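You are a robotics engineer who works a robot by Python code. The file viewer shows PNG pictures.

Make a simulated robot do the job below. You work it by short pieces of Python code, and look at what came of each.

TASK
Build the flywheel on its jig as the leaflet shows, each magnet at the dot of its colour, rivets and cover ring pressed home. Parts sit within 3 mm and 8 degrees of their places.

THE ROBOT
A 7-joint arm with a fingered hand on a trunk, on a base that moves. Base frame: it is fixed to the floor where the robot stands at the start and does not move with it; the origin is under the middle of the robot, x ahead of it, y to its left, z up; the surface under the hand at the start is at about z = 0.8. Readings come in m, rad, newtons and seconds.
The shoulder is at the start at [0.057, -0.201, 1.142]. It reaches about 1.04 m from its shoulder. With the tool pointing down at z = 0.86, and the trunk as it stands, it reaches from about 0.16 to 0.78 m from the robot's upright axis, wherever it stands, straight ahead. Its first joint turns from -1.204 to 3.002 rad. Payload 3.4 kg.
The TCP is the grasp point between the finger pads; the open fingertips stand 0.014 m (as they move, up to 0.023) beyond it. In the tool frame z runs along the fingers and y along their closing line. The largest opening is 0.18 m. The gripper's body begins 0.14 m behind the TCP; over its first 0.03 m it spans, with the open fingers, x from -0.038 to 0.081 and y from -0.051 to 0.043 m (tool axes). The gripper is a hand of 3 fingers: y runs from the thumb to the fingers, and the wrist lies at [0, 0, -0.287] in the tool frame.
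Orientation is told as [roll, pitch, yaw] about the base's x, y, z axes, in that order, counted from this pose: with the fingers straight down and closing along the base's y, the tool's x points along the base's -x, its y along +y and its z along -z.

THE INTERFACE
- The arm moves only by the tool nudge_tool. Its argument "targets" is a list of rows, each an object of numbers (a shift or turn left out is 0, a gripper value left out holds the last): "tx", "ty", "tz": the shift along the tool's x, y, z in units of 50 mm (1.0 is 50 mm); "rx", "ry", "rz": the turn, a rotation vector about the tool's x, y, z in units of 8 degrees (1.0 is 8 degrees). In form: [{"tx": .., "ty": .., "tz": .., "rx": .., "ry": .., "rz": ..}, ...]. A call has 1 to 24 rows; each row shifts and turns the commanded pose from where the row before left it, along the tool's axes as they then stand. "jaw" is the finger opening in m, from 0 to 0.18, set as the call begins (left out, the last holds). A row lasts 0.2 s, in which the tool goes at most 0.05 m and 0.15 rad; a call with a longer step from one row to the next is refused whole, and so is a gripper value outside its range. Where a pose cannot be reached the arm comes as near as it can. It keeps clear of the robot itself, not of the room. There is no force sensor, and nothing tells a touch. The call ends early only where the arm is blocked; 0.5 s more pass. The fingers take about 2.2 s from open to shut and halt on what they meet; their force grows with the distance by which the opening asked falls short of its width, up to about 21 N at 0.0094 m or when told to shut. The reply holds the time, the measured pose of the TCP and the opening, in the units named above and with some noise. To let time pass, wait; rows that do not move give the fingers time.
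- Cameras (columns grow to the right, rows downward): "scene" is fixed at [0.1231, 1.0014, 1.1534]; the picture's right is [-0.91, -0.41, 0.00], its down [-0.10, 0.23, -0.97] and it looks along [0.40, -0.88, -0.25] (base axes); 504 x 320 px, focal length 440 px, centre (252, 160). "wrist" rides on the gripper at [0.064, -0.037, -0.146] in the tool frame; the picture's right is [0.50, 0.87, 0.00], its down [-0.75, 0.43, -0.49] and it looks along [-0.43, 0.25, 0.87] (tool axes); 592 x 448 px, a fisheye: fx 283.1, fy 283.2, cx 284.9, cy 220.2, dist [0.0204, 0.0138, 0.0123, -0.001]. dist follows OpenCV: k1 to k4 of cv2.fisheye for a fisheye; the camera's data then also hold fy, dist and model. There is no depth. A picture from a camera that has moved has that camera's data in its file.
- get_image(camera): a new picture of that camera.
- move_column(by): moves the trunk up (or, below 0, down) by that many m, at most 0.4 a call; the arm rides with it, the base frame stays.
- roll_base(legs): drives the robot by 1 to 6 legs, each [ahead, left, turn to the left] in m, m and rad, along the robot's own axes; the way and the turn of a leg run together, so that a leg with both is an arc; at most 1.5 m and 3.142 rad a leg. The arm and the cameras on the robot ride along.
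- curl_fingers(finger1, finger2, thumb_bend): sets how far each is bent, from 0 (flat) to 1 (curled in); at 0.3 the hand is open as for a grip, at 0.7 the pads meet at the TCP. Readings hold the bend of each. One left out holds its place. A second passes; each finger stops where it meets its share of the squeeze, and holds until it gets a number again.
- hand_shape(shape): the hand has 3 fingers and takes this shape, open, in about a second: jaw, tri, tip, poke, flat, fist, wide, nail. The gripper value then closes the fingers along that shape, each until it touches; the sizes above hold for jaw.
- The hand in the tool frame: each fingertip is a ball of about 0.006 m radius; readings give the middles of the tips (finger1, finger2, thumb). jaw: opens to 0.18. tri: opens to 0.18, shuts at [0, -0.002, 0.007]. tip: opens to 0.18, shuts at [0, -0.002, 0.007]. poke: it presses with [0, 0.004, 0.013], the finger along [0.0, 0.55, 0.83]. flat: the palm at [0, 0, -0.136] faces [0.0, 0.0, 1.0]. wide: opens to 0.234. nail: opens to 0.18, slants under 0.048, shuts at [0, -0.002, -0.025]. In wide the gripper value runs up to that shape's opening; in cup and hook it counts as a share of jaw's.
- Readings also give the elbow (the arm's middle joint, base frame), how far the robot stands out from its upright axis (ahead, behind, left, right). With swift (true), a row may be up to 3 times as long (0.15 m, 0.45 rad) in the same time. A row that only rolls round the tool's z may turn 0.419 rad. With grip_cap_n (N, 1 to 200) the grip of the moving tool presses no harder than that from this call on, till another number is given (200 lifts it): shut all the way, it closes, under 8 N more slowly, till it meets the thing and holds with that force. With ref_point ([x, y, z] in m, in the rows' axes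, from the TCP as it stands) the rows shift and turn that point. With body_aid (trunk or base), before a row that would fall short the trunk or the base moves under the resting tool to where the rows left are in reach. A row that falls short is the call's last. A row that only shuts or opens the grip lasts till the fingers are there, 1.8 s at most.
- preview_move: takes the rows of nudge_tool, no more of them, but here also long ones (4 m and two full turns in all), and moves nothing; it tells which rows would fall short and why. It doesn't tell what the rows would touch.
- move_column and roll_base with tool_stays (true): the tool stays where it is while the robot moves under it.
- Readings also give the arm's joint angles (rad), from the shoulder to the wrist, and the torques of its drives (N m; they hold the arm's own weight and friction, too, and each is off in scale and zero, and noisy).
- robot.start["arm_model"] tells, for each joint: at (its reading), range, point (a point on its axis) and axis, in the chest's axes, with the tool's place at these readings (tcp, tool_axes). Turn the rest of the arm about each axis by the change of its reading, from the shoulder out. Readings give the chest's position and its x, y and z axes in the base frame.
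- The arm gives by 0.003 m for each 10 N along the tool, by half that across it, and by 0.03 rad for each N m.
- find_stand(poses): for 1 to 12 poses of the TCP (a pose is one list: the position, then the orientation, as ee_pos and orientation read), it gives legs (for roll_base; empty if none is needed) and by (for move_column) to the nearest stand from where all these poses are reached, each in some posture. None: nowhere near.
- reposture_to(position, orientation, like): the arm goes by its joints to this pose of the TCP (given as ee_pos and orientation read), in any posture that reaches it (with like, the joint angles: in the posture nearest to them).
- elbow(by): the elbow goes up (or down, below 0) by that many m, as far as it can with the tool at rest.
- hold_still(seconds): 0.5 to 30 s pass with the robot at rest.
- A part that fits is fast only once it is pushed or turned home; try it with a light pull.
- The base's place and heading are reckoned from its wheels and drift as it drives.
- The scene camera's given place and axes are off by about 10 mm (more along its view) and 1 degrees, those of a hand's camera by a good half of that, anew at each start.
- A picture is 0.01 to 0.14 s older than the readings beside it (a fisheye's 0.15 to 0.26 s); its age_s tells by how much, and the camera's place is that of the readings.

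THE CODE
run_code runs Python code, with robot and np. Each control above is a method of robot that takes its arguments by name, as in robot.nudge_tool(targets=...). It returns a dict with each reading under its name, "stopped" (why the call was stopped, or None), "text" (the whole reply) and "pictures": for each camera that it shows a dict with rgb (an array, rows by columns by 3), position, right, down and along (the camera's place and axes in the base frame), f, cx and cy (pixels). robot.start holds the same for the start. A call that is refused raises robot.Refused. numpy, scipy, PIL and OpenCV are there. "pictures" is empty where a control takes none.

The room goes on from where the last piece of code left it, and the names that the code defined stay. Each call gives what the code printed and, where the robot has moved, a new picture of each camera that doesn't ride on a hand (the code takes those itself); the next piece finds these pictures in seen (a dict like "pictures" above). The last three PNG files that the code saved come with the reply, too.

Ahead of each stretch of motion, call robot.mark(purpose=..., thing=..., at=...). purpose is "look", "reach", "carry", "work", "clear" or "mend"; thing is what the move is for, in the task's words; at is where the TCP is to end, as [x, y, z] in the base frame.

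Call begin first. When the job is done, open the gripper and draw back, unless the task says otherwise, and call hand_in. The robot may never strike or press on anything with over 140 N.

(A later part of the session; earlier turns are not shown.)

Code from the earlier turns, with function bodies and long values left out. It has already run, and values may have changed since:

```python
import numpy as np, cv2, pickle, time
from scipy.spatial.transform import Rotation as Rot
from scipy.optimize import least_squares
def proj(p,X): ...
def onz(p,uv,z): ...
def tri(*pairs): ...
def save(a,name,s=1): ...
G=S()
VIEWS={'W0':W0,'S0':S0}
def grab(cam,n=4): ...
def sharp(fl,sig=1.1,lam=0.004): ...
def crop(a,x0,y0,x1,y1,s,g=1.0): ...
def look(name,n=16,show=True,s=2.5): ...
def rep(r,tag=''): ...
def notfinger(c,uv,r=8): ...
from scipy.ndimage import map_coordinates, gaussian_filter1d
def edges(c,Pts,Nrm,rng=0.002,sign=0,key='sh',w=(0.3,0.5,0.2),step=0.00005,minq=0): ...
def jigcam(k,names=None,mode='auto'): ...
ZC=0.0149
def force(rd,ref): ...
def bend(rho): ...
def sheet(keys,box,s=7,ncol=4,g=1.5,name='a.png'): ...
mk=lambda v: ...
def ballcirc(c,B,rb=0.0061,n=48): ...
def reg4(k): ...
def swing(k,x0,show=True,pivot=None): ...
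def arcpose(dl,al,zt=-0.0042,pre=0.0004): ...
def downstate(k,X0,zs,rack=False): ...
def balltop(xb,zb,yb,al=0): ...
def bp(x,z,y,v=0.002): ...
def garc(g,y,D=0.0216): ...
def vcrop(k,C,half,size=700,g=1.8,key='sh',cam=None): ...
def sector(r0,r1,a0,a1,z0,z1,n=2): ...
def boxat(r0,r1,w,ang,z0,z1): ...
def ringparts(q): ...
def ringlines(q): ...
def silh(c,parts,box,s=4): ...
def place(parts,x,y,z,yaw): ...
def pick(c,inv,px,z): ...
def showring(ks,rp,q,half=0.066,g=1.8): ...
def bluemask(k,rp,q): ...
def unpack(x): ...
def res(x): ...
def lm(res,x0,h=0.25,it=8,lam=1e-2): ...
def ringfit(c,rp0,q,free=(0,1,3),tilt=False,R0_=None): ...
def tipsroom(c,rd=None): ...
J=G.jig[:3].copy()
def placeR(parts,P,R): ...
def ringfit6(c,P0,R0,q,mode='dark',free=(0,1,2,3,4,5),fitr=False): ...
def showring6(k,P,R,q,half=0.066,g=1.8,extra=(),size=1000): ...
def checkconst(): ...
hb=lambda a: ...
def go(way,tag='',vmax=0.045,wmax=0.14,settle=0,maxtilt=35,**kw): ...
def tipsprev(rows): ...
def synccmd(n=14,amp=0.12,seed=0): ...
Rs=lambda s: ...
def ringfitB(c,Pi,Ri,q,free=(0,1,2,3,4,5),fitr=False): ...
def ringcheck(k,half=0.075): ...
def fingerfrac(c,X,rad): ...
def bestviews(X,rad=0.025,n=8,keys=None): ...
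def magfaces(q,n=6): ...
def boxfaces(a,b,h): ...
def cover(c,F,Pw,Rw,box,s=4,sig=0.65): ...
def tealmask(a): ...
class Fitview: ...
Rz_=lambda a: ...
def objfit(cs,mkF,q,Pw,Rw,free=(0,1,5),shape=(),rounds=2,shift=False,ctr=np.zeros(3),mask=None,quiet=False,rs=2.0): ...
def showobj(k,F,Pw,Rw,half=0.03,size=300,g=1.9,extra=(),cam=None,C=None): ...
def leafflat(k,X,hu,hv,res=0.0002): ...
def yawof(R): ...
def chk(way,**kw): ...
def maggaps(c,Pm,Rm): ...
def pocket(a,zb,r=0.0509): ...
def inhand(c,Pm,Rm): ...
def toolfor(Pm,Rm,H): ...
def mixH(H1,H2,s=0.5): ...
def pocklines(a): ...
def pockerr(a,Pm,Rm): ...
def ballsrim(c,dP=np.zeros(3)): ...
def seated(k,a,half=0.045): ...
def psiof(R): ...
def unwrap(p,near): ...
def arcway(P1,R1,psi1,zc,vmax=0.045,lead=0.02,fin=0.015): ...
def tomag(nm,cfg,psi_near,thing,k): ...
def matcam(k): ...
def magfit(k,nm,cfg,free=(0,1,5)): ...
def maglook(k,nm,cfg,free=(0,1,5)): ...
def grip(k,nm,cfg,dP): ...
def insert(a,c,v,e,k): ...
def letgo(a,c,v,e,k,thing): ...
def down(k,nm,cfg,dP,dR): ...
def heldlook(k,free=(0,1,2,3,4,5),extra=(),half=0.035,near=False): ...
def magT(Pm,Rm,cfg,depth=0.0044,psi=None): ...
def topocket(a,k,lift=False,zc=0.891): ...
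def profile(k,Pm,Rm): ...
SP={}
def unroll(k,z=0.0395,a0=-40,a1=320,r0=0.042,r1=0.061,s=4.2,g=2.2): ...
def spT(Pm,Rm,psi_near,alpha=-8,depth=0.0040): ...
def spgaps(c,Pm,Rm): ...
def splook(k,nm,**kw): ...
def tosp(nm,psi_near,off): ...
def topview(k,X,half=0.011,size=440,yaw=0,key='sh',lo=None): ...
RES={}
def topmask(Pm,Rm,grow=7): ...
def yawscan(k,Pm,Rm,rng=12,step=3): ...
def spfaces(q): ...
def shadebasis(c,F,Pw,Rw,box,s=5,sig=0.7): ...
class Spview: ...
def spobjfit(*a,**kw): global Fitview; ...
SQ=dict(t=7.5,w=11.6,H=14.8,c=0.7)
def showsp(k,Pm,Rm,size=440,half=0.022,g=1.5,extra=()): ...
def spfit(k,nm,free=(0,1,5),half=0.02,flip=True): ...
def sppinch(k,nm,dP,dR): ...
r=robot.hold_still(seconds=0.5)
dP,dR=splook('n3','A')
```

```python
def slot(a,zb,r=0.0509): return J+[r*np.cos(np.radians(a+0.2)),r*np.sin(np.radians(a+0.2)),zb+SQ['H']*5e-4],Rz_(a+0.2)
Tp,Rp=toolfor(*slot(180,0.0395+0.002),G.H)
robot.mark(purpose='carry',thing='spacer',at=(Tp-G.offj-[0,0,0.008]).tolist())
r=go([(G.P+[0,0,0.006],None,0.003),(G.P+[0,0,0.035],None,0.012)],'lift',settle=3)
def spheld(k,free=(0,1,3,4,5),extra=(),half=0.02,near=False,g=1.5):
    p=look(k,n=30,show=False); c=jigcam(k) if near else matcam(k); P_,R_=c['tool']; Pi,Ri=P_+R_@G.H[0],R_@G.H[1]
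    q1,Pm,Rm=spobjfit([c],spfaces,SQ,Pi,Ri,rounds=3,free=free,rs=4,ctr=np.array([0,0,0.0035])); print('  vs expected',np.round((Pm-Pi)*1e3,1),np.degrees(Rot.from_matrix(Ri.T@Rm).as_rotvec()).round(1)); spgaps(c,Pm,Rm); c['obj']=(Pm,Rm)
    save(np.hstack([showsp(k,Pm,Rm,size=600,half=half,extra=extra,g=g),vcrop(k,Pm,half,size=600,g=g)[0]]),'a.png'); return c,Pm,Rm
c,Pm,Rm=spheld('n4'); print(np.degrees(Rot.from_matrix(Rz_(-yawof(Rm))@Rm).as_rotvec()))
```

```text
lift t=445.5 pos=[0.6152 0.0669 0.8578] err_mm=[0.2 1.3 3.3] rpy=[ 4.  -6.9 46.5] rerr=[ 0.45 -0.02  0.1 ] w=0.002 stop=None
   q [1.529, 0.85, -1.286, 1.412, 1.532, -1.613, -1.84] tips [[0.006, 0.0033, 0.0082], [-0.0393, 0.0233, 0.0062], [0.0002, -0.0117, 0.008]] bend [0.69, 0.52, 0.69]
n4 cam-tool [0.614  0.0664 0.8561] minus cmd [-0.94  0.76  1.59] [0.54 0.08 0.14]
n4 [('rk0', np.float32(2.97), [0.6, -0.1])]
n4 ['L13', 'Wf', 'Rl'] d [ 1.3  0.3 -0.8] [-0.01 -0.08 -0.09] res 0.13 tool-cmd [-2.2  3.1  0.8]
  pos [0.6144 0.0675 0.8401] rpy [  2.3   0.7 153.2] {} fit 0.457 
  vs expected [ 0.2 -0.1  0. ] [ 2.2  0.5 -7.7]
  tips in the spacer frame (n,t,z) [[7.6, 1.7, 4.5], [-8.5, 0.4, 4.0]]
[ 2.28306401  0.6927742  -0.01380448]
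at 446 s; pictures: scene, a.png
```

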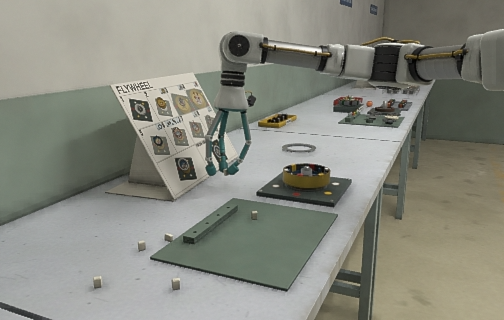

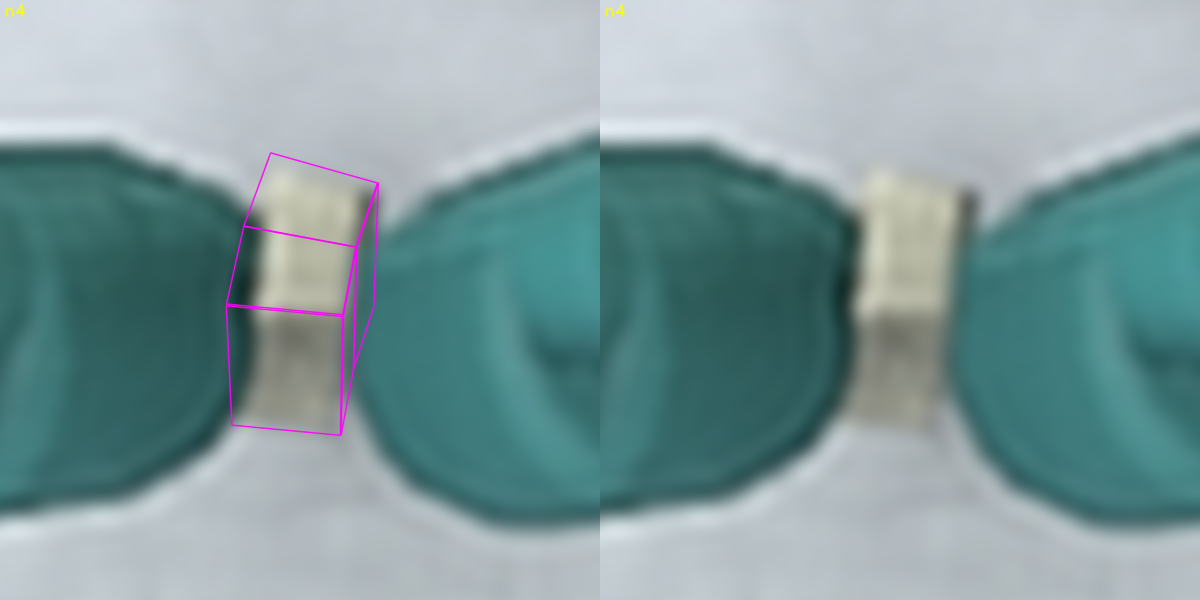

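```python
def mixS(H1,H2,s=0.5):
    ctr=np.array([0,0,0.0035]); R=H1[1]@Rot.from_rotvec(Rot.from_matrix(H1[1].T@H2[1]).as_rotvec()*s).as_matrix()
    return (1-s)*(H1[0]+H1[1]@ctr)+s*(H2[0]+H2[1]@ctr)-R@ctr,R
G.H=mixS(inhand(c,Pm,Rz_(yawof(Rm)+2)),inhand(c,Pm,Rm),0.5)
def slotlines(a):
    t=np.radians(np.linspace(a-35,a+35,30)); arc=lambda r,z:J+np.c_[r*np.cos(t),r*np.sin(t),0*t+z]
    L=[arc(0.055,0.0395),arc(0.0585,0.0395)]
    for s in(-1,1):
        tt=np.radians(a+0.2+s*np.linspace(7,22,5)); L.append(J+np.vstack([np.c_[0.0474*np.cos(tt),0.0474*np.sin(tt),0*tt+0.039][::-1],np.c_[0.0544*np.cos(tt),0.0544*np.sin(tt),0*tt+0.039]]))
    b=boxat(44.2,46.3,7,np.radians(a+0.3),2.5,19)*1e-3+J+[0,0,ZC]; L.append(b[[1,3,7,5,1]])
    return L
def sloterr(a,Pm,Rm):
    Pt,Rt=slot(a,0.039); B=Pm-Rm[:,2]*SQ['H']*5e-4; v=Rt.T@(B-(Pt-[0,0,SQ['H']*5e-4]))*1e3; e=np.degrees(Rot.from_matrix(Rt.T@Rm).as_rotvec()); print('  bottom: radial %.1f tangential %.1f over the magnets %.1f; tilt about n %.1f, top outward %.1f, yaw %.1f'%(*v,*e)); return v,e
def toslot(a,k,lift=False,zc=0.888):
    Tp,Rp=toolfor(*slot(a,0.0395+0.0025),G.H); Tc=Tp-G.offj; Rc=Rot.from_rotvec(np.radians([-0.35,0,0.0])).as_matrix()@Rp; G.psi=unwrap(psiof(G.R),G.psi); psi=unwrap(psiof(Rc),G.psi)
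    P_sv=G.P.copy(); pre=[]
    if lift:
        pre=[(G.P+[0,0,0.006],G.R.copy(),0.003),(G.P+[0,0,0.035],G.R.copy(),0.012)]; G.P=pre[-1][0].copy()
    way=pre+arcway(Tc+[0,0,0.005],Rc,psi,zc,vmax=0.04,lead=0.025)+[(Tc,Rc)]; G.P=P_sv
    print([np.round((w[0]+G.offj+w[1]@G.H[0]-J)*1e3-[0,0,7.4]).tolist() for w in way[-6:]])
    assert chk(way); r=go(way,'carry',settle=4); G.psi=psi; assert not r['stopped']
    c,Pm,Rm=spheld(k,free=(0,1,5),near=True,extra=slotlines(a),half=0.024,g=1.8); v,e=sloterr(a,Pm,Rm); return c,v,e
c,v,e=toslot(180,'n5')
```

```text
[[53.0, 30.0, 56.0], [22.0, 21.0, 56.0], [-7.0, 13.0, 56.0], [-32.0, 5.0, 53.0], [-51.0, -0.0, 47.0], [-51.0, -0.0, 42.0]]
carry t=448.4 pos=[ 0.3758 -0.0052  0.8764] err_mm=[0.4 0.8 2.2] rpy=[ 4.6 -7.7 72.4] rerr=[ 0.15 -0.07  0.12] w=0.002 stop=None
   q [1.443, 1.478, -1.213, 2.121, 1.745, -1.613, -2.187] tips [[0.006, 0.0033, 0.0082], [-0.0393, 0.0233, 0.0062], [0.0002, -0.0117, 0.008]] bend [0.69, 0.52, 0.69]
n5 cam-tool [ 0.3747 -0.0046  0.8755] minus cmd [-0.74  1.38  1.24] [0.22 0.01 0.05]
n5 ['Yf', 'Wn', 'Rr'] d [ 0.3 -1.2 -0.1] [-0.01 -0.   -0.03] res 0.03 tool-cmd [-3.   2.2  1.1]
  pos [ 0.3745 -0.0043  0.8601] rpy [ 1.00e-01 -0.00e+00  1.79e+02] {} fit 0.684 
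  vs expected [ 0.1 -0.5  0. ] [-0.  -0.  -1.2]
  tips in the spacer frame (n,t,z) [[7.7, 1.2, 4.5], [-8.3, -0.2, 4.1]]
  bottom: radial 0.2 tangential 1.1 over the magnets 4.1; tilt about n 0.1, top outward -0.0, yaw -1.2
at 448 s; pictures: scene, a.png
```

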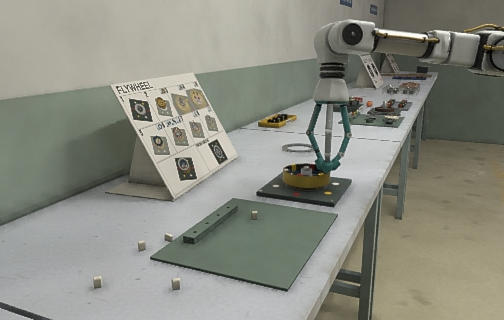

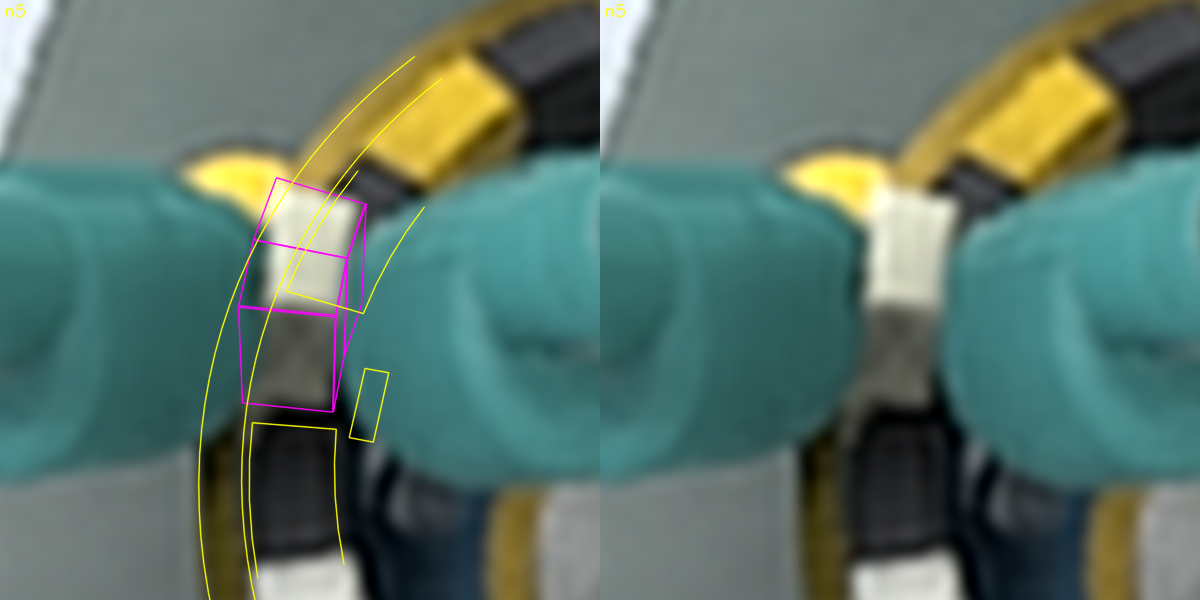

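```python
G.H=mixS(G.H,inhand(c,*c['obj']),0.5); P_,R_=c['tool']; v,e=sloterr(180,P_+R_@G.H[0],R_@G.H[1])
Pt,Rt=slot(180,0); dP=-Rt@np.array([v[0],v[1],v[2]-0.9])*1e-3
ref=G.last
r=go([(G.P+dP,Rz_(-e[2])@G.R,0.002)],'mouth',settle=3)
c,Pm,Rm=spheld('n6',free=(0,1,5),near=True,extra=slotlines(180),half=0.02,g=2.2); v,e=sloterr(180,Pm,Rm); P_,R_=c['tool']; v2,e2=sloterr(180,P_+R_@G.H[0],R_@G.H[1]); print(ballsrim(c))
```

```text
bottom: radial 0.3 tangential 0.9 over the magnets 4.1; tilt about n 0.1, top outward -0.0, yaw -0.6
mouth t=449.5 pos=[ 0.3754 -0.004   0.8717] err_mm=[-0.3  1.1  0.7] rpy=[ 4.6 -7.8 72.8] rerr=[ 0.2  -0.08 -0.06] w=0.002 stop=None
   q [1.438, 1.477, -1.216, 2.119, 1.742, -1.607, -2.197] tips [[0.006, 0.0033, 0.0082], [-0.0393, 0.0233, 0.0062], [0.0002, -0.0117, 0.008]] bend [0.69, 0.52, 0.69]
n6 cam-tool [ 0.3754 -0.0045  0.8727] minus cmd [-0.27  0.58  1.71] [ 0.28 -0.09 -0.05]
n6 ['Yf', 'Wn', 'Rr'] d [-0.4 -0.7 -0.4] [-0.01  0.03 -0.05] res 0.06 tool-cmd [-3.3  2.   1.3]
  pos [ 0.3743 -0.0033  0.857 ] rpy [1.00e-01 1.00e-01 1.78e+02] {} fit 0.629 
  vs expected [-0.2  0.1  0. ] [ 0.  -0.  -2.1]
  tips in the spacer frame (n,t,z) [[7.4, 1.7, 4.5], [-8.6, -0.1, 4.1]]
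  bottom: radial 0.4 tangential 0.1 over the magnets 1.1; tilt about n 0.1, top outward 0.1, yaw -2.2
  bottom: radial 0.2 tangential 0.2 over the magnets 1.1; tilt about n 0.1, top outward 0.1, yaw -0.1
[np.float64(6.4), np.float64(23.3), np.float64(11.1)]
at 450 s; pictures: scene, a.png
```

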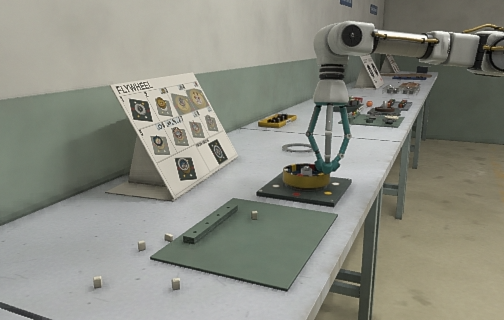

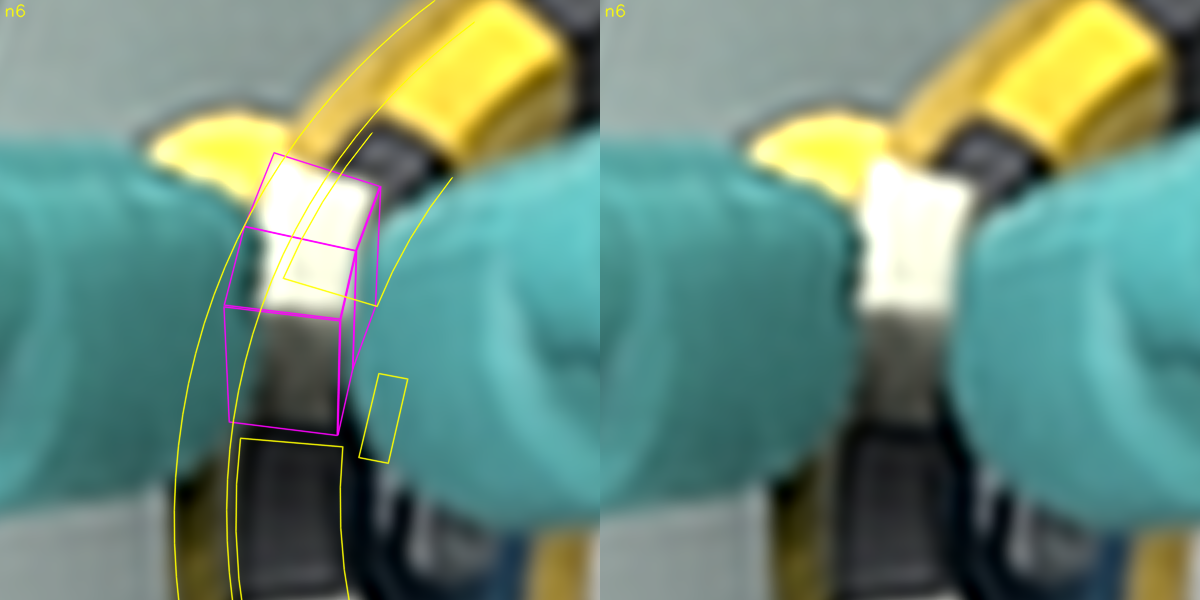

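```python
dP=-Rt@np.array([0.4,0.1,0])*1e-3
r=go([(G.P+dP+[0,0,-0.001],None),(G.P+dP+[0,0,-0.006],None,0.002)],'in',settle=3); print(force(G.last,ref))
c,Pm,Rm=spheld('n7',free=(0,1),near=True,extra=slotlines(180),half=0.02,g=2.2); v,e=sloterr(180,Pm,Rm); print(ballsrim(c))
sheet(['n4','n5','n6','n7'],(265,160,315,210),7,4,1.8,'b.png')
```

```text
in t=451.1 pos=[ 0.376  -0.0054  0.8672] err_mm=[-0.1 -0.4  2.2] rpy=[ 4.6 -7.8 72.8] rerr=[ 0.2  -0.08 -0.06] w=0.0014 stop=None
   q [1.428, 1.475, -1.222, 2.117, 1.731, -1.595, -2.199] tips [[0.006, 0.0043, 0.0072], [-0.0393, 0.0233, 0.0062], [0.0, -0.0103, 0.0088]] bend [0.69, 0.52, 0.69]
[ 1.1 -0.1  1. ]
n7 cam-tool [ 0.3762 -0.0047  0.8671] minus cmd [0.05 0.35 2.11] [0.19 0.03 0.01]
n7 ['Yf', 'Wn', 'Rr'] d [-0.3 -0.8 -0.5] [-0.    0.02 -0.08] res 0.06 tool-cmd [-2.8  1.6  1.6]
  pos [ 0.3745 -0.0029  0.8514] rpy [   0.2   -0.  -179.9] {} fit 0.654 
  vs expected [-0.7  0.9  0. ] [0. 0. 0.]
  tips in the spacer frame (n,t,z) [[7.9, 1.9, 4.6], [-7.8, 0.4, 4.2]]
  bottom: radial 0.1 tangential -0.4 over the magnets -4.6; tilt about n 0.2, top outward -0.0, yaw -0.1
[np.float64(0.8), np.float64(19.0), np.float64(7.4)]
at 451 s; pictures: scene, a.png, b.png
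```

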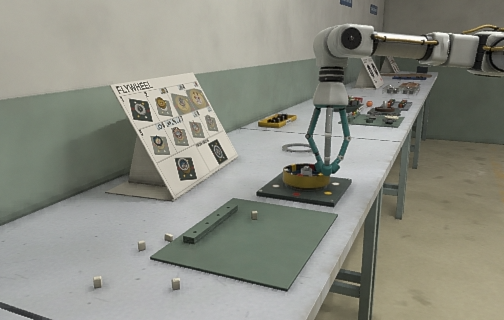

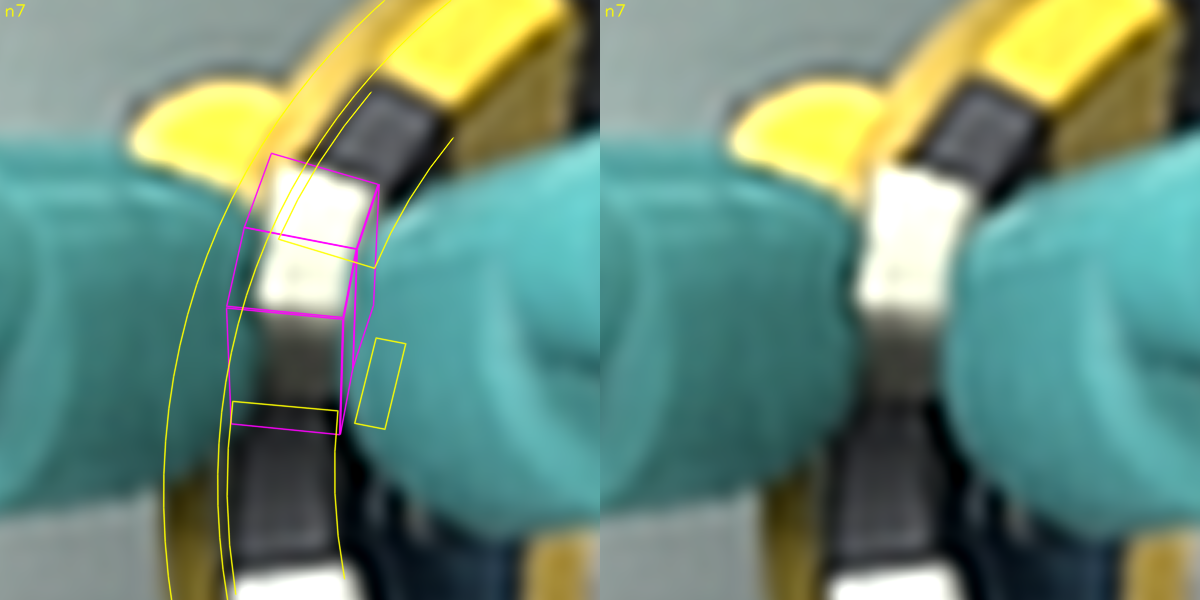

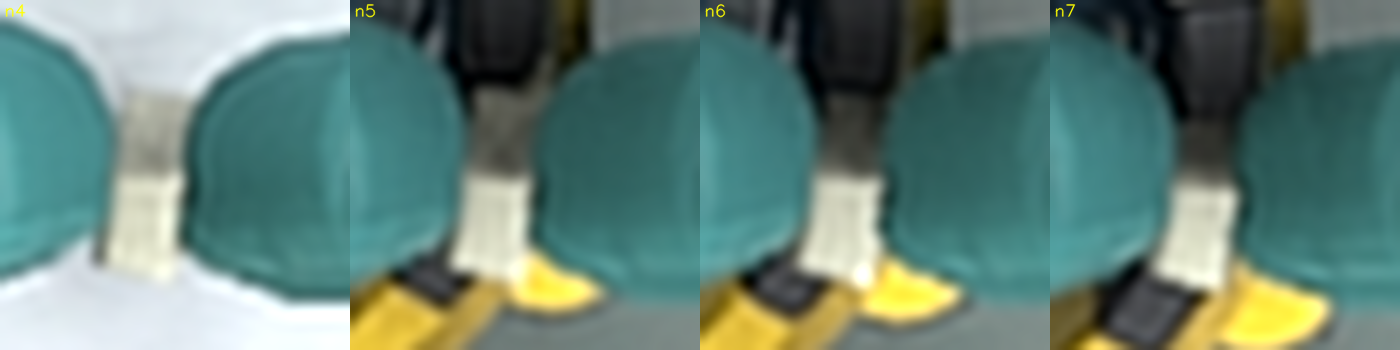

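```python
def spseated(k,a,half=0.024):
    p=look(k,n=24,show=False); c=jigcam(k); Pt,Rt=slot(a,0.039-SQ['H']*1e-3)
    save(np.hstack([showsp(k,Pt,Rt,size=600,g=1.8,extra=slotlines(a),half=half),vcrop(k,Pt,half,size=600,g=1.8)[0]]),'a.png'); return c
def sprelease(a,k):
    robot.mark(purpose='clear',thing='spacer',at=(G.P+[0,0,0.012]).tolist())
    r=robot.curl_fingers(finger1=bend(16),thumb_bend=bend(16)); rep(r,'open')
    r=go([(G.P+[0,0,0.004],None)],'up',settle=1,grip_cap_n=8)
    return spseated(k,a)
c=sprelease(180,'n8')
```

```text
open t=452.4 pos=[ 0.3758 -0.0045  0.8669] err_mm=[-0.3  0.5  1.9] rpy=[ 4.6 -7.8 72.8] rerr=[ 0.2  -0.08 -0.06] w=0.0116 stop=None
   q [1.428, 1.477, -1.222, 2.121, 1.731, -1.593, -2.199] tips [[0.0132, 0.0075, 0.0065], [-0.0393, 0.0233, 0.0062], [-0.0001, -0.016, 0.0067]] bend [0.66, 0.52, 0.66]
up t=453.0 pos=[ 0.3759 -0.0044  0.8701] err_mm=[-0.2  0.6  1.1] rpy=[ 4.8 -7.8 72.8] rerr=[ 0.31  0.06 -0.09] w=0.0117 stop=None
   q [1.431, 1.475, -1.216, 2.117, 1.737, -1.602, -2.197] tips [[0.0132, 0.0075, 0.0065], [-0.0393, 0.0233, 0.0062], [-0.0001, -0.016, 0.0067]] bend [0.66, 0.52, 0.66]
n8 cam-tool [ 0.3752 -0.0048  0.8697] minus cmd [-0.9   0.22  0.62] [ 0.2   0.01 -0.11]
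n8 ['Yf', 'Wn', 'Rr'] d [ 0.2 -0.5 -2.5] [ 0.    0.02 -0.  ] res 0.04 tool-cmd [-3.4  1.8 -1.9]
at 453 s; pictures: scene, a.png
```

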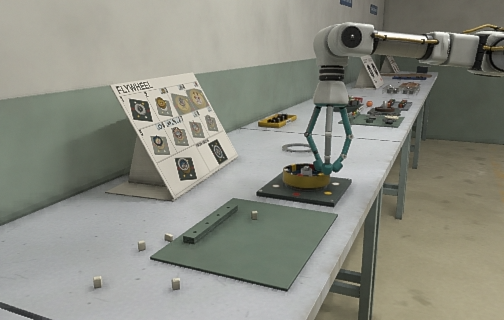

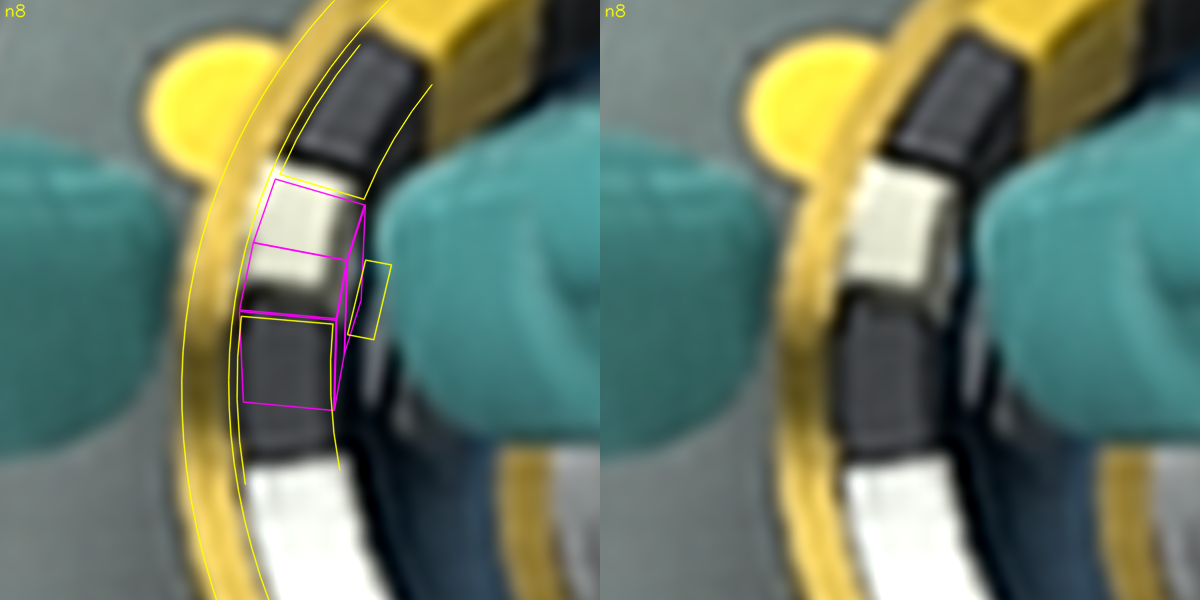

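```python
c=spseated('n9',180)
def spheight(ks,a):
    Pt,Rt=slot(a,0.039-SQ['H']*1e-3); out=[]
    for k in ks:
        c=G.cams[k]; im,X=None,None; uv=proj(c,Pt+[0,0,SQ['H']*5e-4]); b=np.r_[uv-16,uv+17].astype(int); A=c['fl'][b[1]:b[3],b[0]:b[2]]
        br=A.mean(-1); ch=np.abs(A[...,0]-A[...,2])/(br+5); sc=np.clip(br,0,None)*(ch<0.3)*(~tealmask(A))
        top=np.percentile(sc[10:23,10:23],85); m=(sc>0.72*top).astype(np.uint8); n,lab=cv2.connectedComponents(m); l=np.bincount(lab[11:22,11:22].ravel(),minlength=n); l[0]=0; w=(lab==l.argmax())
        yy,xx=np.nonzero(w); q=np.array([xx.mean()+b[0],yy.mean()+b[1]]); out.append((c,q)); Y=onz(c,q,Pt[2]+SQ['H']*5e-4); d=c['position']-Pt; print(k,'top centre on the flush plane (n,t)',np.round((Rt.T@(Y-Pt))[:2]*1e3,1),'per mm of height',np.round(-(Rt.T@d)[:2]/d[2],2),'px',w.sum())
    if len(out)>1: X,e=tri(*out); print('top at',np.round(Rt.T@(X-Pt-[0,0,SQ['H']*5e-4])*1e3,1),e)
spheight(['n9'],180)
s=grab('scene',30); save(crop(sharp(s['fl'],1.0,0.01),275,150,345,200,14,1.3),'b.png')
```

```text
n9 cam-tool [ 0.3752 -0.0048  0.8697] minus cmd [-0.9   0.22  0.62] [ 0.2   0.01 -0.11]
n9 ['Yf', 'Wn', 'Rr'] d [ 0.2 -0.5 -2.5] [ 0.    0.02 -0.  ] res 0.04 tool-cmd [-3.4  1.8 -1.9]
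n9 top centre on the flush plane (n,t) [ 1.2 -2.3] per mm of height [ 0.13 -0.57] px 119
at 453 s; pictures: a.png, b.png
```

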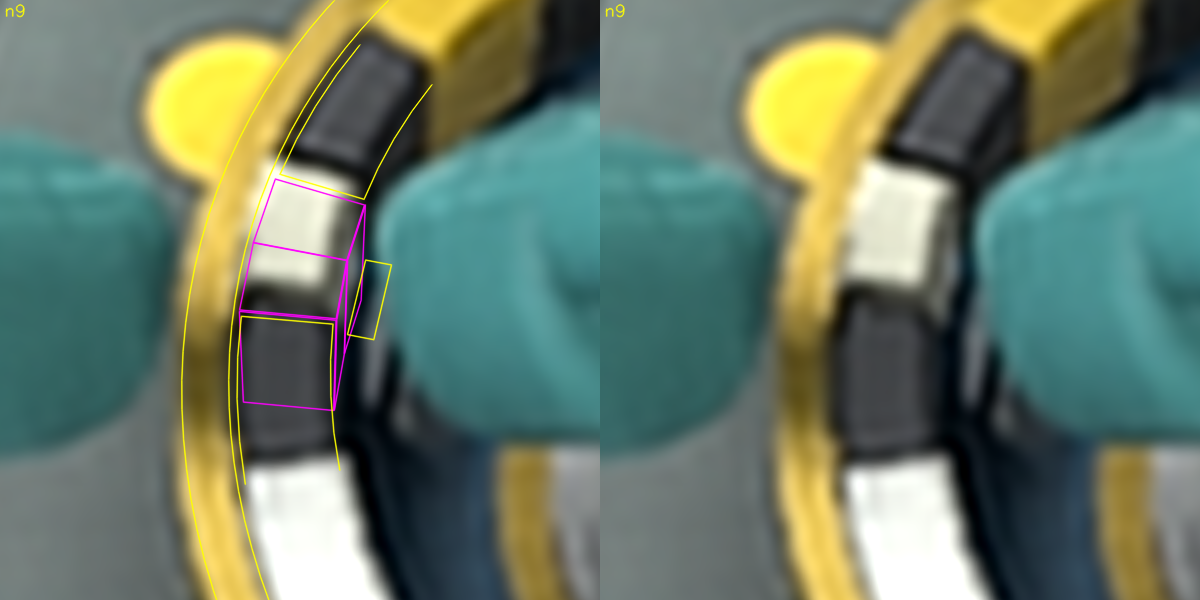

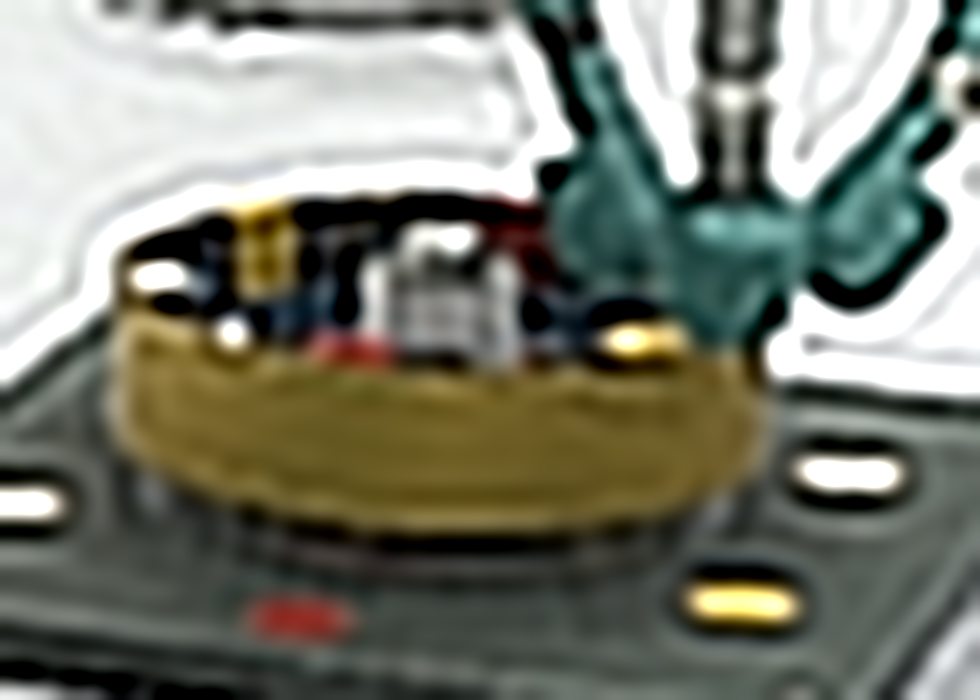

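```python
def tipover(a,c,i,h):
    """shift that brings ball i's bottom h over the flush plane, on the spacer's middle"""
    Pt,Rt=slot(a,0.039-SQ['H']*5e-4); return Pt+[0,0,0.0061+h]-tipsroom(c)[i]
c=G.cams['n7']; c7=dict(c); c7['read']=G.last; off=c['tool'][0]-VIEWS['n7']['cmd'][0]
c7['tool']=(G.P+off,c['tool'][1]); dP=tipover(180,c7,0,0.006); print(dP,[np.round((t+dP-J)*1e3,1) for t in tipsroom(c7)])
robot.mark(purpose='work',thing='spacer',at=(G.P+dP-[0,0,0.006]).tolist())
r=go([(G.P+dP*[0.3,0.3,1],None,0.006),(G.P+dP,None,0.006)],'over',settle=3)
c=spseated('n10',180); print(np.round(tipover(180,c,0,0)*1e3,1))
```

```text
[0.01316762 0.00742426 0.00143076] [array([-50.9,  -0.2,  51.1]), array([-50.6,  54. ,  59.5]), array([-24.6,   5.7,  51. ])]
over t=454.3 pos=[0.3888 0.0022 0.8721] err_mm=[-0.5 -0.2  1.6] rpy=[ 4.6 -7.8 72.8] rerr=[ 0.22 -0.03 -0.05] w=0.0117 stop=None
   q [1.435, 1.435, -1.21, 2.093, 1.73, -1.614, -2.183] tips [[0.0132, 0.0075, 0.0065], [-0.0393, 0.0233, 0.0062], [-0.0001, -0.016, 0.0067]] bend [0.66, 0.52, 0.66]
n10 cam-tool [0.3886 0.0019 0.8712] minus cmd [-0.74 -0.54  0.77] [ 0.19  0.01 -0.06]
n10 ['Yf', 'Wn', 'Rr'] d [-0.1  0.4  0.6] [-0.    0.01 -0.01] res 0.04 tool-cmd [-3.5  1.9  1.4]
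[ 0.6 -0.3 -5.7]
at 454 s; pictures: scene, a.png
```

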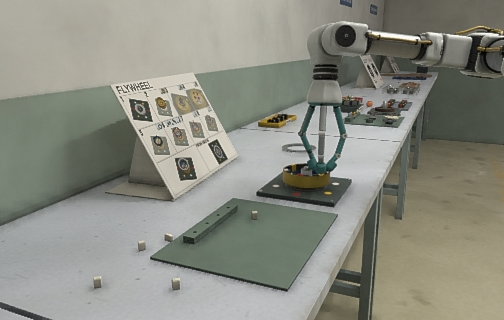

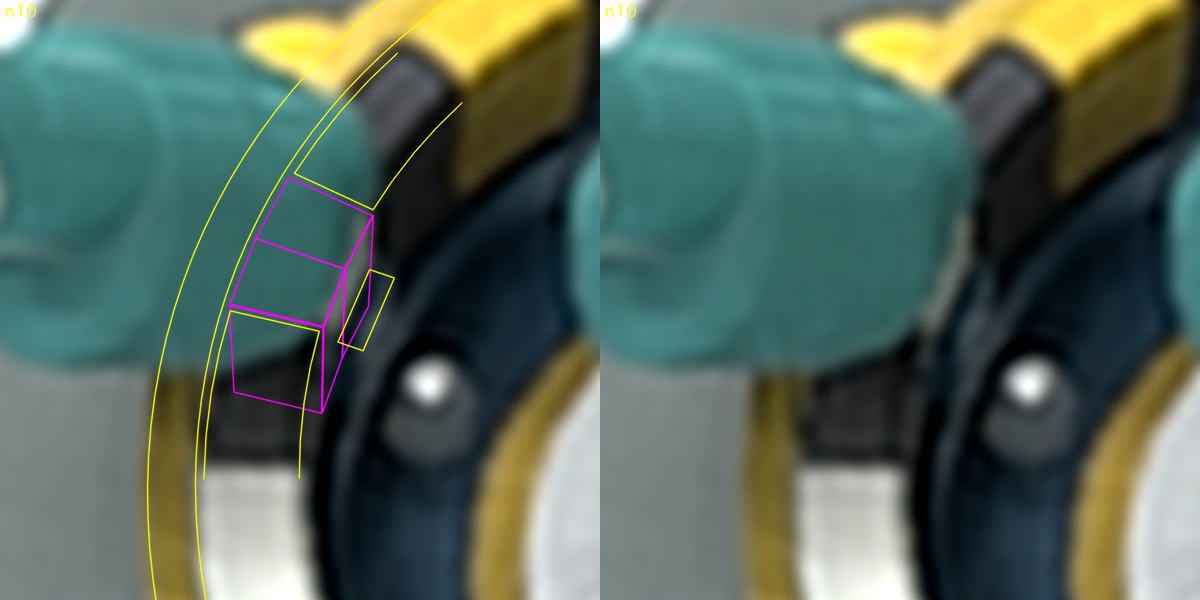

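```python
ref=G.last; P_top=G.P.copy()
r=go([(G.P+[0.001,0,-0.0062],None,0.002)],'press',settle=3); print('F',force(G.last,ref))
c=spseated('n11',180); print(np.round(tipover(180,c,0,0)*1e3,1))
```

```text
press t=456.3 pos=[0.3904 0.0036 0.8676] err_mm=[0.1 1.2 3.3] rpy=[ 4.6 -7.8 72.8] rerr=[ 0.22 -0.03 -0.05] w=0.0126 stop=None
   q [1.428, 1.429, -1.213, 2.087, 1.723, -1.606, -2.185] tips [[0.0128, 0.0082, 0.0068], [-0.0393, 0.0233, 0.0062], [-0.0001, -0.016, 0.0067]] bend [0.66, 0.52, 0.66]
F [1.1 0.7 2.8]
n11 cam-tool [0.389  0.0048 0.8674] minus cmd [-1.25  2.39  3.13] [ 0.2  -0.13 -0.11]
n11 ['Yf', 'Wn', 'Rr'] d [ 1.3 -2.3 -0.2] [-0.01  0.02 -0.01] res 0.07 tool-cmd [-2.6  2.2  2.9]
[-0.7 -1.1 -1.2]
at 456 s; pictures: scene, a.png
```

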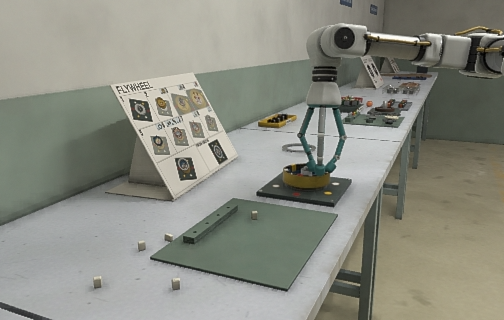

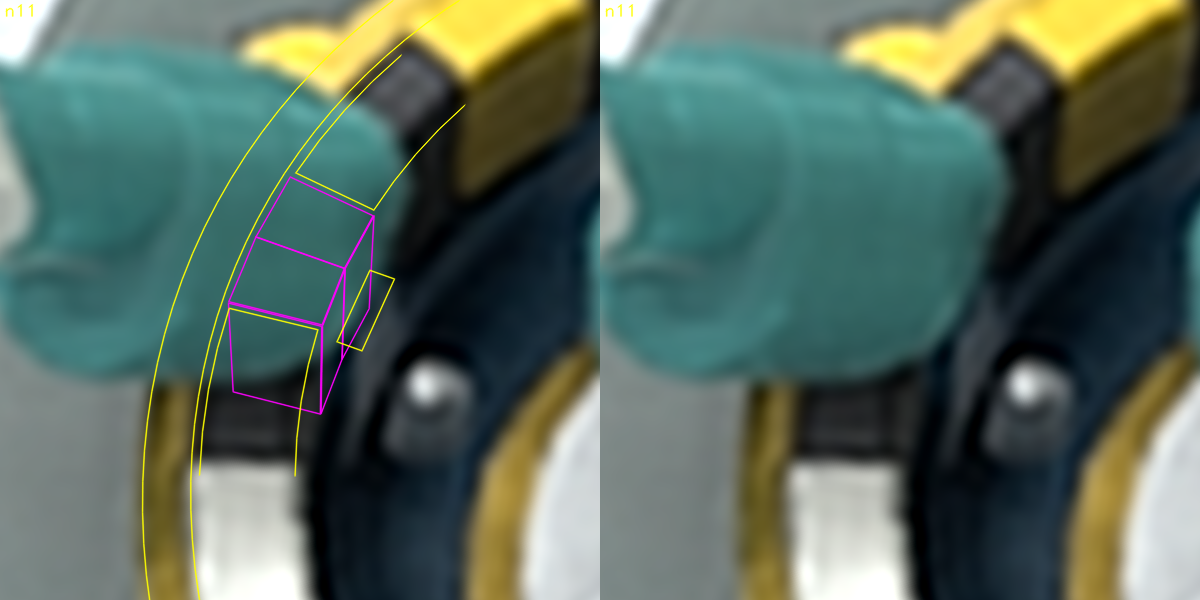

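```python
r=go([(G.P+[0.0,0,-0.005],None,0.002)],'press',settle=3); print('F',force(G.last,ref))
c=spseated('n12',180); print(np.round(tipover(180,c,0,0)*1e3,1))
```

```text
press t=457.6 pos=[0.3904 0.0012 0.8652] err_mm=[ 0.1 -1.2  5.9] rpy=[ 4.5 -7.7 72.8] rerr=[ 0.08 -0.1  -0.07] w=0.0088 stop=None
   q [1.421, 1.429, -1.215, 2.086, 1.716, -1.599, -2.187] tips [[0.0093, 0.0062, 0.0046], [-0.0393, 0.0233, 0.0062], [-0.0001, -0.016, 0.0067]] bend [0.68, 0.52, 0.66]
F [ 1.3 -0.8  6.6]
n12 cam-tool [0.3904 0.0037 0.8637] minus cmd [0.09 1.29 4.47] [ 0.15 -0.06 -0.16]
n12 ['Yf', 'Wn', 'Rr'] d [ 0.5 -1.1 -0. ] [-0.01  0.    0.02] res 0.03 tool-cmd [-2.   2.2  4.5]
[-4.2 -3.9  1.9]
at 458 s; pictures: scene, a.png
```

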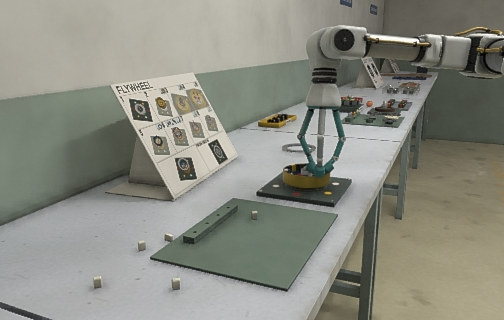

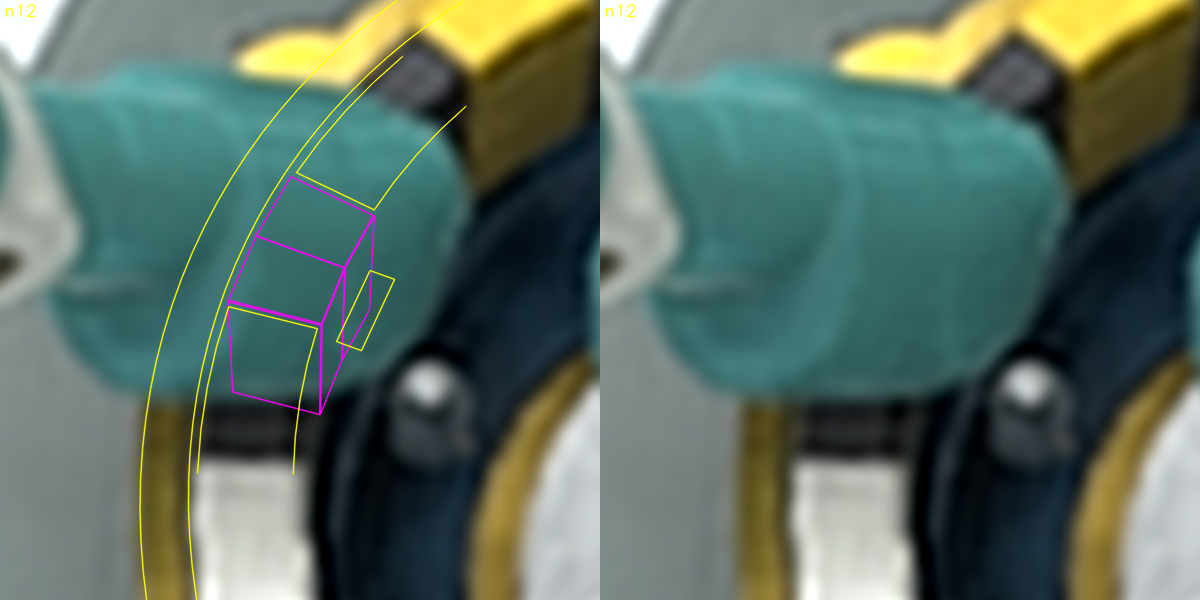

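```python
robot.mark(purpose='clear',thing='spacer',at=(P_top+[-0.012,-0.006,0.002]).tolist())
r=go([(P_top+[0,0,0.001],None,0.005),(P_top+[-0.012,-0.006,0.002],None,0.008)],'off',settle=4)
c=spseated('n13',180); spheight(['n13'],180)
```

```text
off t=459.9 pos=[ 0.3778 -0.0047  0.875 ] err_mm=[ 0.5 -1.1  2.5] rpy=[ 4.6 -7.8 72.8] rerr=[ 0.22 -0.03 -0.05] w=0.0107 stop=None
   q [1.426, 1.47, -1.197, 2.115, 1.742, -1.613, -2.194] tips [[0.0134, 0.0071, 0.0059], [-0.0393, 0.0233, 0.0062], [-0.0001, -0.016, 0.0067]] bend [0.67, 0.52, 0.66]
n13 cam-tool [ 0.3764 -0.0022  0.8735] minus cmd [-0.91  1.42  1.08] [ 0.14  0.   -0.07]
n13 ['Yf', 'Wn', 'Rr'] d [ 0.7 -1.4 -0. ] [-0.01  0.   -0.02] res 0.02 tool-cmd [-2.8  2.1  1.1]
n13 top centre on the flush plane (n,t) [ 1.6 -2.4] per mm of height [ 0.13 -0.54] px 108
at 460 s; pictures: scene, a.png
```

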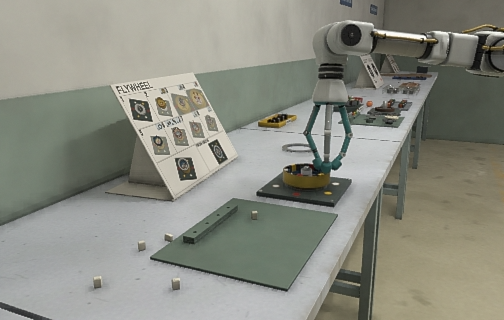

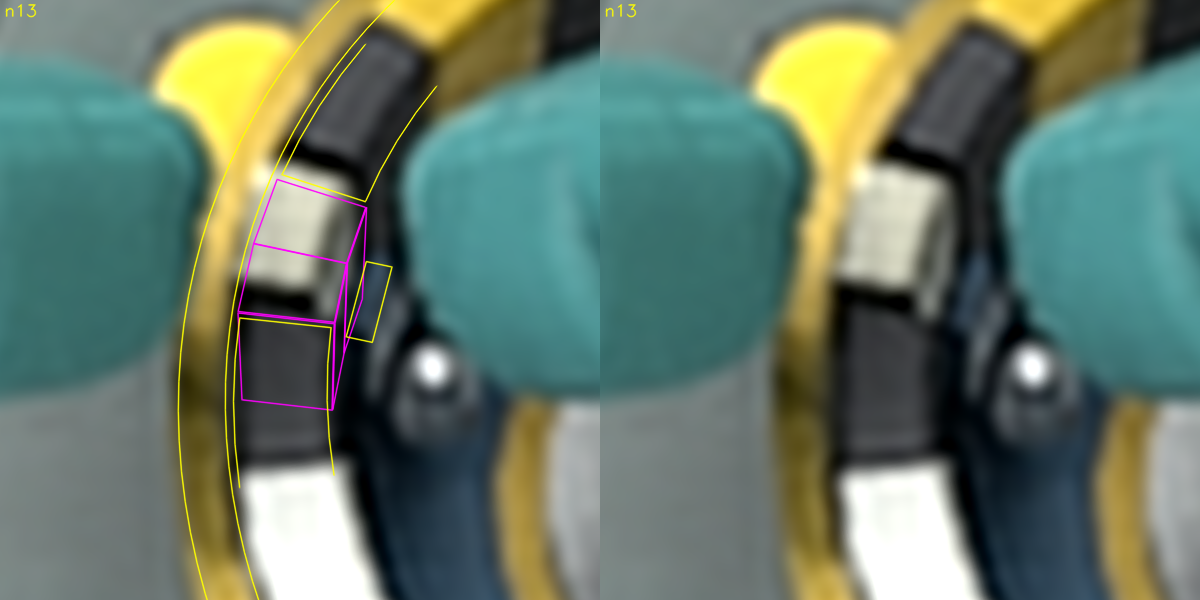

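```python
def bandang(k,a,z,r=0.0512):
    c=G.cams[k]; A=np.radians(a+np.arange(-13,13.01,0.1)); prof=0
    for rr in(r-0.0012,r,r+0.0012):
        uv=proj(c,J+np.c_[rr*np.cos(A),rr*np.sin(A),0*A+z]); px=np.stack([map_coordinates(c['fl'][...,i],[uv[:,1],uv[:,0]],order=3) for i in range(3)],-1); prof=prof+px/3
    if tealmask(prof).any(): return None
    y=prof[:,:2].sum(1); hi=np.median(y[100:160]); lo=np.median(np.r_[y[:20],y[-20:]])
    if hi<lo*1.6: return None
    t=(y-lo)/(hi-lo); l=np.nonzero(t[:130]<0.5)[0]; h=np.nonzero(t[130:]<0.5)[0]
    if not len(l) or not len(h): return None
    l=l.max(); h=h.min()+130; wdt=(h-l)*0.1
    return ((l+h)*0.05-13,wdt) if 14<wdt<17.5 else None
keys=[k for k in G.cams if k[0] in 'mn' and k[1:].isdigit() and np.hypot(*(G.cams[k]['position']-J)[:2])<0.25]
first={150:6,-30:13,210:19,30:32}
for a in(150,-30,210,30):
    rows=[]
    for k in keys:
        if k[0]=='m' and int(k[1:])<first[a]: continue
        b=bandang(k,a,0.0405)
        if b is None: continue
        Pt,Rt=pocket(a,0.0405); d=G.cams[k]['position']-Pt; rows.append((k,b[0]*np.pi/180*51.2,-(Rt[:,1]@d)/d[2]))
    A=np.array([[1,r[2]] for r in rows]); y=np.array([r[1] for r in rows]); s=np.linalg.lstsq(A,y,rcond=None)[0]
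    print(a,'tangential %.2f top z %.2f'%(s[0],40.5+s[1]),'res',np.abs(A@s-y).max().round(2),[(r[0],round(r[1],1),round(r[2],2)) for r in rows][::2])
```

```text
code334:8: RuntimeWarning: invalid value encountered in divide
  t=(y-lo)/(hi-lo); l=np.nonzero(t[:130]<0.5)[0]; h=np.nonzero(t[130:]<0.5)[0]
150 tangential 0.14 top z 41.62 res 1.01 [('m6', np.float64(-0.0), np.float64(-0.41)), ('m12', np.float64(0.0), np.float64(-0.39)), ('m17', np.float64(-0.4), np.float64(-0.62)), ('m19', np.float64(-0.6), np.float64(-0.69)), ('m25', np.float64(0.1), np.float64(-0.12)), ('m36', np.float64(-0.4), np.float64(-0.6)), ('m38', np.float64(-0.2), np.float64(-0.71)), ('n6', np.float64(-0.6), np.float64(-0.61)), ('n8', np.float64(-0.5), np.float64(-0.62)), ('n10', np.float64(-0.5), np.float64(-0.52)), ('n12', np.float64(-1.5), np.float64(-0.54))]
-30 tangential 0.50 top z 41.45 res 0.37 [('m13', np.float64(0.8), np.float64(0.39)), ('m18', np.float64(1.1), np.float64(0.69)), ('m24', np.float64(0.7), np.float64(0.12)), ('m31', np.float64(0.6), np.float64(0.1)), ('m37', np.float64(1.1), np.float64(0.7)), ('n5', np.float64(1.0), np.float64(0.6)), ('n7', np.float64(1.1), np.float64(0.62)), ('n9', np.float64(1.1), np.float64(0.62)), ('n11', np.float64(1.0), np.float64(0.53)), ('n13', np.float64(1.4), np.float64(0.58))]
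210 tangential 0.20 top z 41.39 res 0.31 [('m19', np.float64(0.1), np.float64(-0.04)), ('m25', np.float64(0.5), np.float64(0.27)), ('m30', np.float64(-0.2), np.float64(-0.35)), ('m32', np.float64(-0.3), np.float64(-0.38)), ('m37', np.float64(-0.7), np.float64(-0.74)), ('n5', np.float64(0.0), np.float64(-0.41)), ('n7', np.float64(-0.2), np.float64(-0.43)), ('n9', np.float64(-0.2), np.float64(-0.43)), ('n11', np.float64(-0.0), np.float64(-0.43)), ('n13', np.float64(-0.2), np.float64(-0.41))]
30 tangential 4.18 top z 36.26 res 2.56 [('m32', np.float64(0.0), np.float64(0.38)), ('m37', np.float64(0.3), np.float64(0.74)), ('n0', np.float64(0.6), np.float64(0.88)), ('n2', np.float64(0.7), np.float64(0.92)), ('n4', np.float64(0.6), np.float64(0.7)), ('n9', np.float64(4.6), np.float64(0.43))]
at 460 s; pictures: none, as the robot has not moved
```

```python
def radial_edge(keys,r0,z0,sign,w,rng=0.0018,angs=np.arange(0,360,6),minq=0.3,sel=None,chan=None):
    rows=[]
    for k in keys:
        c=G.cams[k]; A=np.radians(angs); N=np.c_[np.cos(A),np.sin(A),0*A]; Pts=J+N*r0+[0,0,z0]
        uv,ok,q,s=edges(c,Pts,N,rng=rng,sign=sign,key='fl',w=w); d=c['position']-Pts; par=-(d*N).sum(1)/d[:,2]
        for i in range(len(A)):
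            if ok[i] and q[i]>minq and notfinger(c,uv[i],5) and (sel is None or sel(par[i])): rows.append((s[i]*1e3,par[i],N[i,0],N[i,1],q[i]))
    R_=np.array(rows); A=np.c_[np.ones(len(R_)),R_[:,1:4]]; s=least_squares(lambda x:A@x-R_[:,0],np.zeros(4),loss='cauchy',f_scale=0.15); e=A@s.x-R_[:,0]
    print('n',len(R_),'r %.2f z %.2f centre'%(r0*1e3+s.x[0],z0*1e3+s.x[1]),s.x[2:].round(2),'mad',np.median(np.abs(e)).round(2),'par range',R_[:,1].min().round(2),R_[:,1].max().round(2))
ks=['z9','z10','z11','m5','m6','m12','m13','m17','m19','m24','m26','m30','m32','m36','m38','n5','n13']
print('rim outer (far side, silhouette)'); radial_edge(ks,0.0585,0.040,-1,(0.5,0.5,-0.6),sel=lambda p:p>0.0)
print('rim inner (near side, silhouette)'); radial_edge(['z11','m5','m6','m12','m13','m17','m19','m24','m26'],0.055,0.040,1,(0.5,0.5,-0.6),sel=lambda p:p<-0.02)
print('ring inner edge, near side'); radial_edge(ks[2:],0.0334,0.018,-1,(1,0,-0.6),sel=lambda p:p<0.0,minq=0.2)
print('ring inner edge at floor, far side'); radial_edge(ks[2:],0.0334,0.015,-1,(1,0,-0.6),sel=lambda p:p>0.05,minq=0.2)
```

```text
rim outer (far side, silhouette)
n 508 r 58.84 z 39.93 centre [-0.28  0.08] mad 0.09 par range 0.0 1.11
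rim inner (near side, silhouette)
n 36 r 55.15 z 39.76 centre [0.05 0.35] mad 0.05 par range -0.44 -0.02
ring inner edge, near side
n 23 r 32.24 z 18.77 centre [-0.81 -1.75] mad 0.08 par range -0.56 -0.0
ring inner edge at floor, far side
n 28 r 33.66 z 14.54 centre [-0.25  0.42] mad 0.05 par range 0.05 0.44
at 460 s; pictures: none, as the robot has not moved
```

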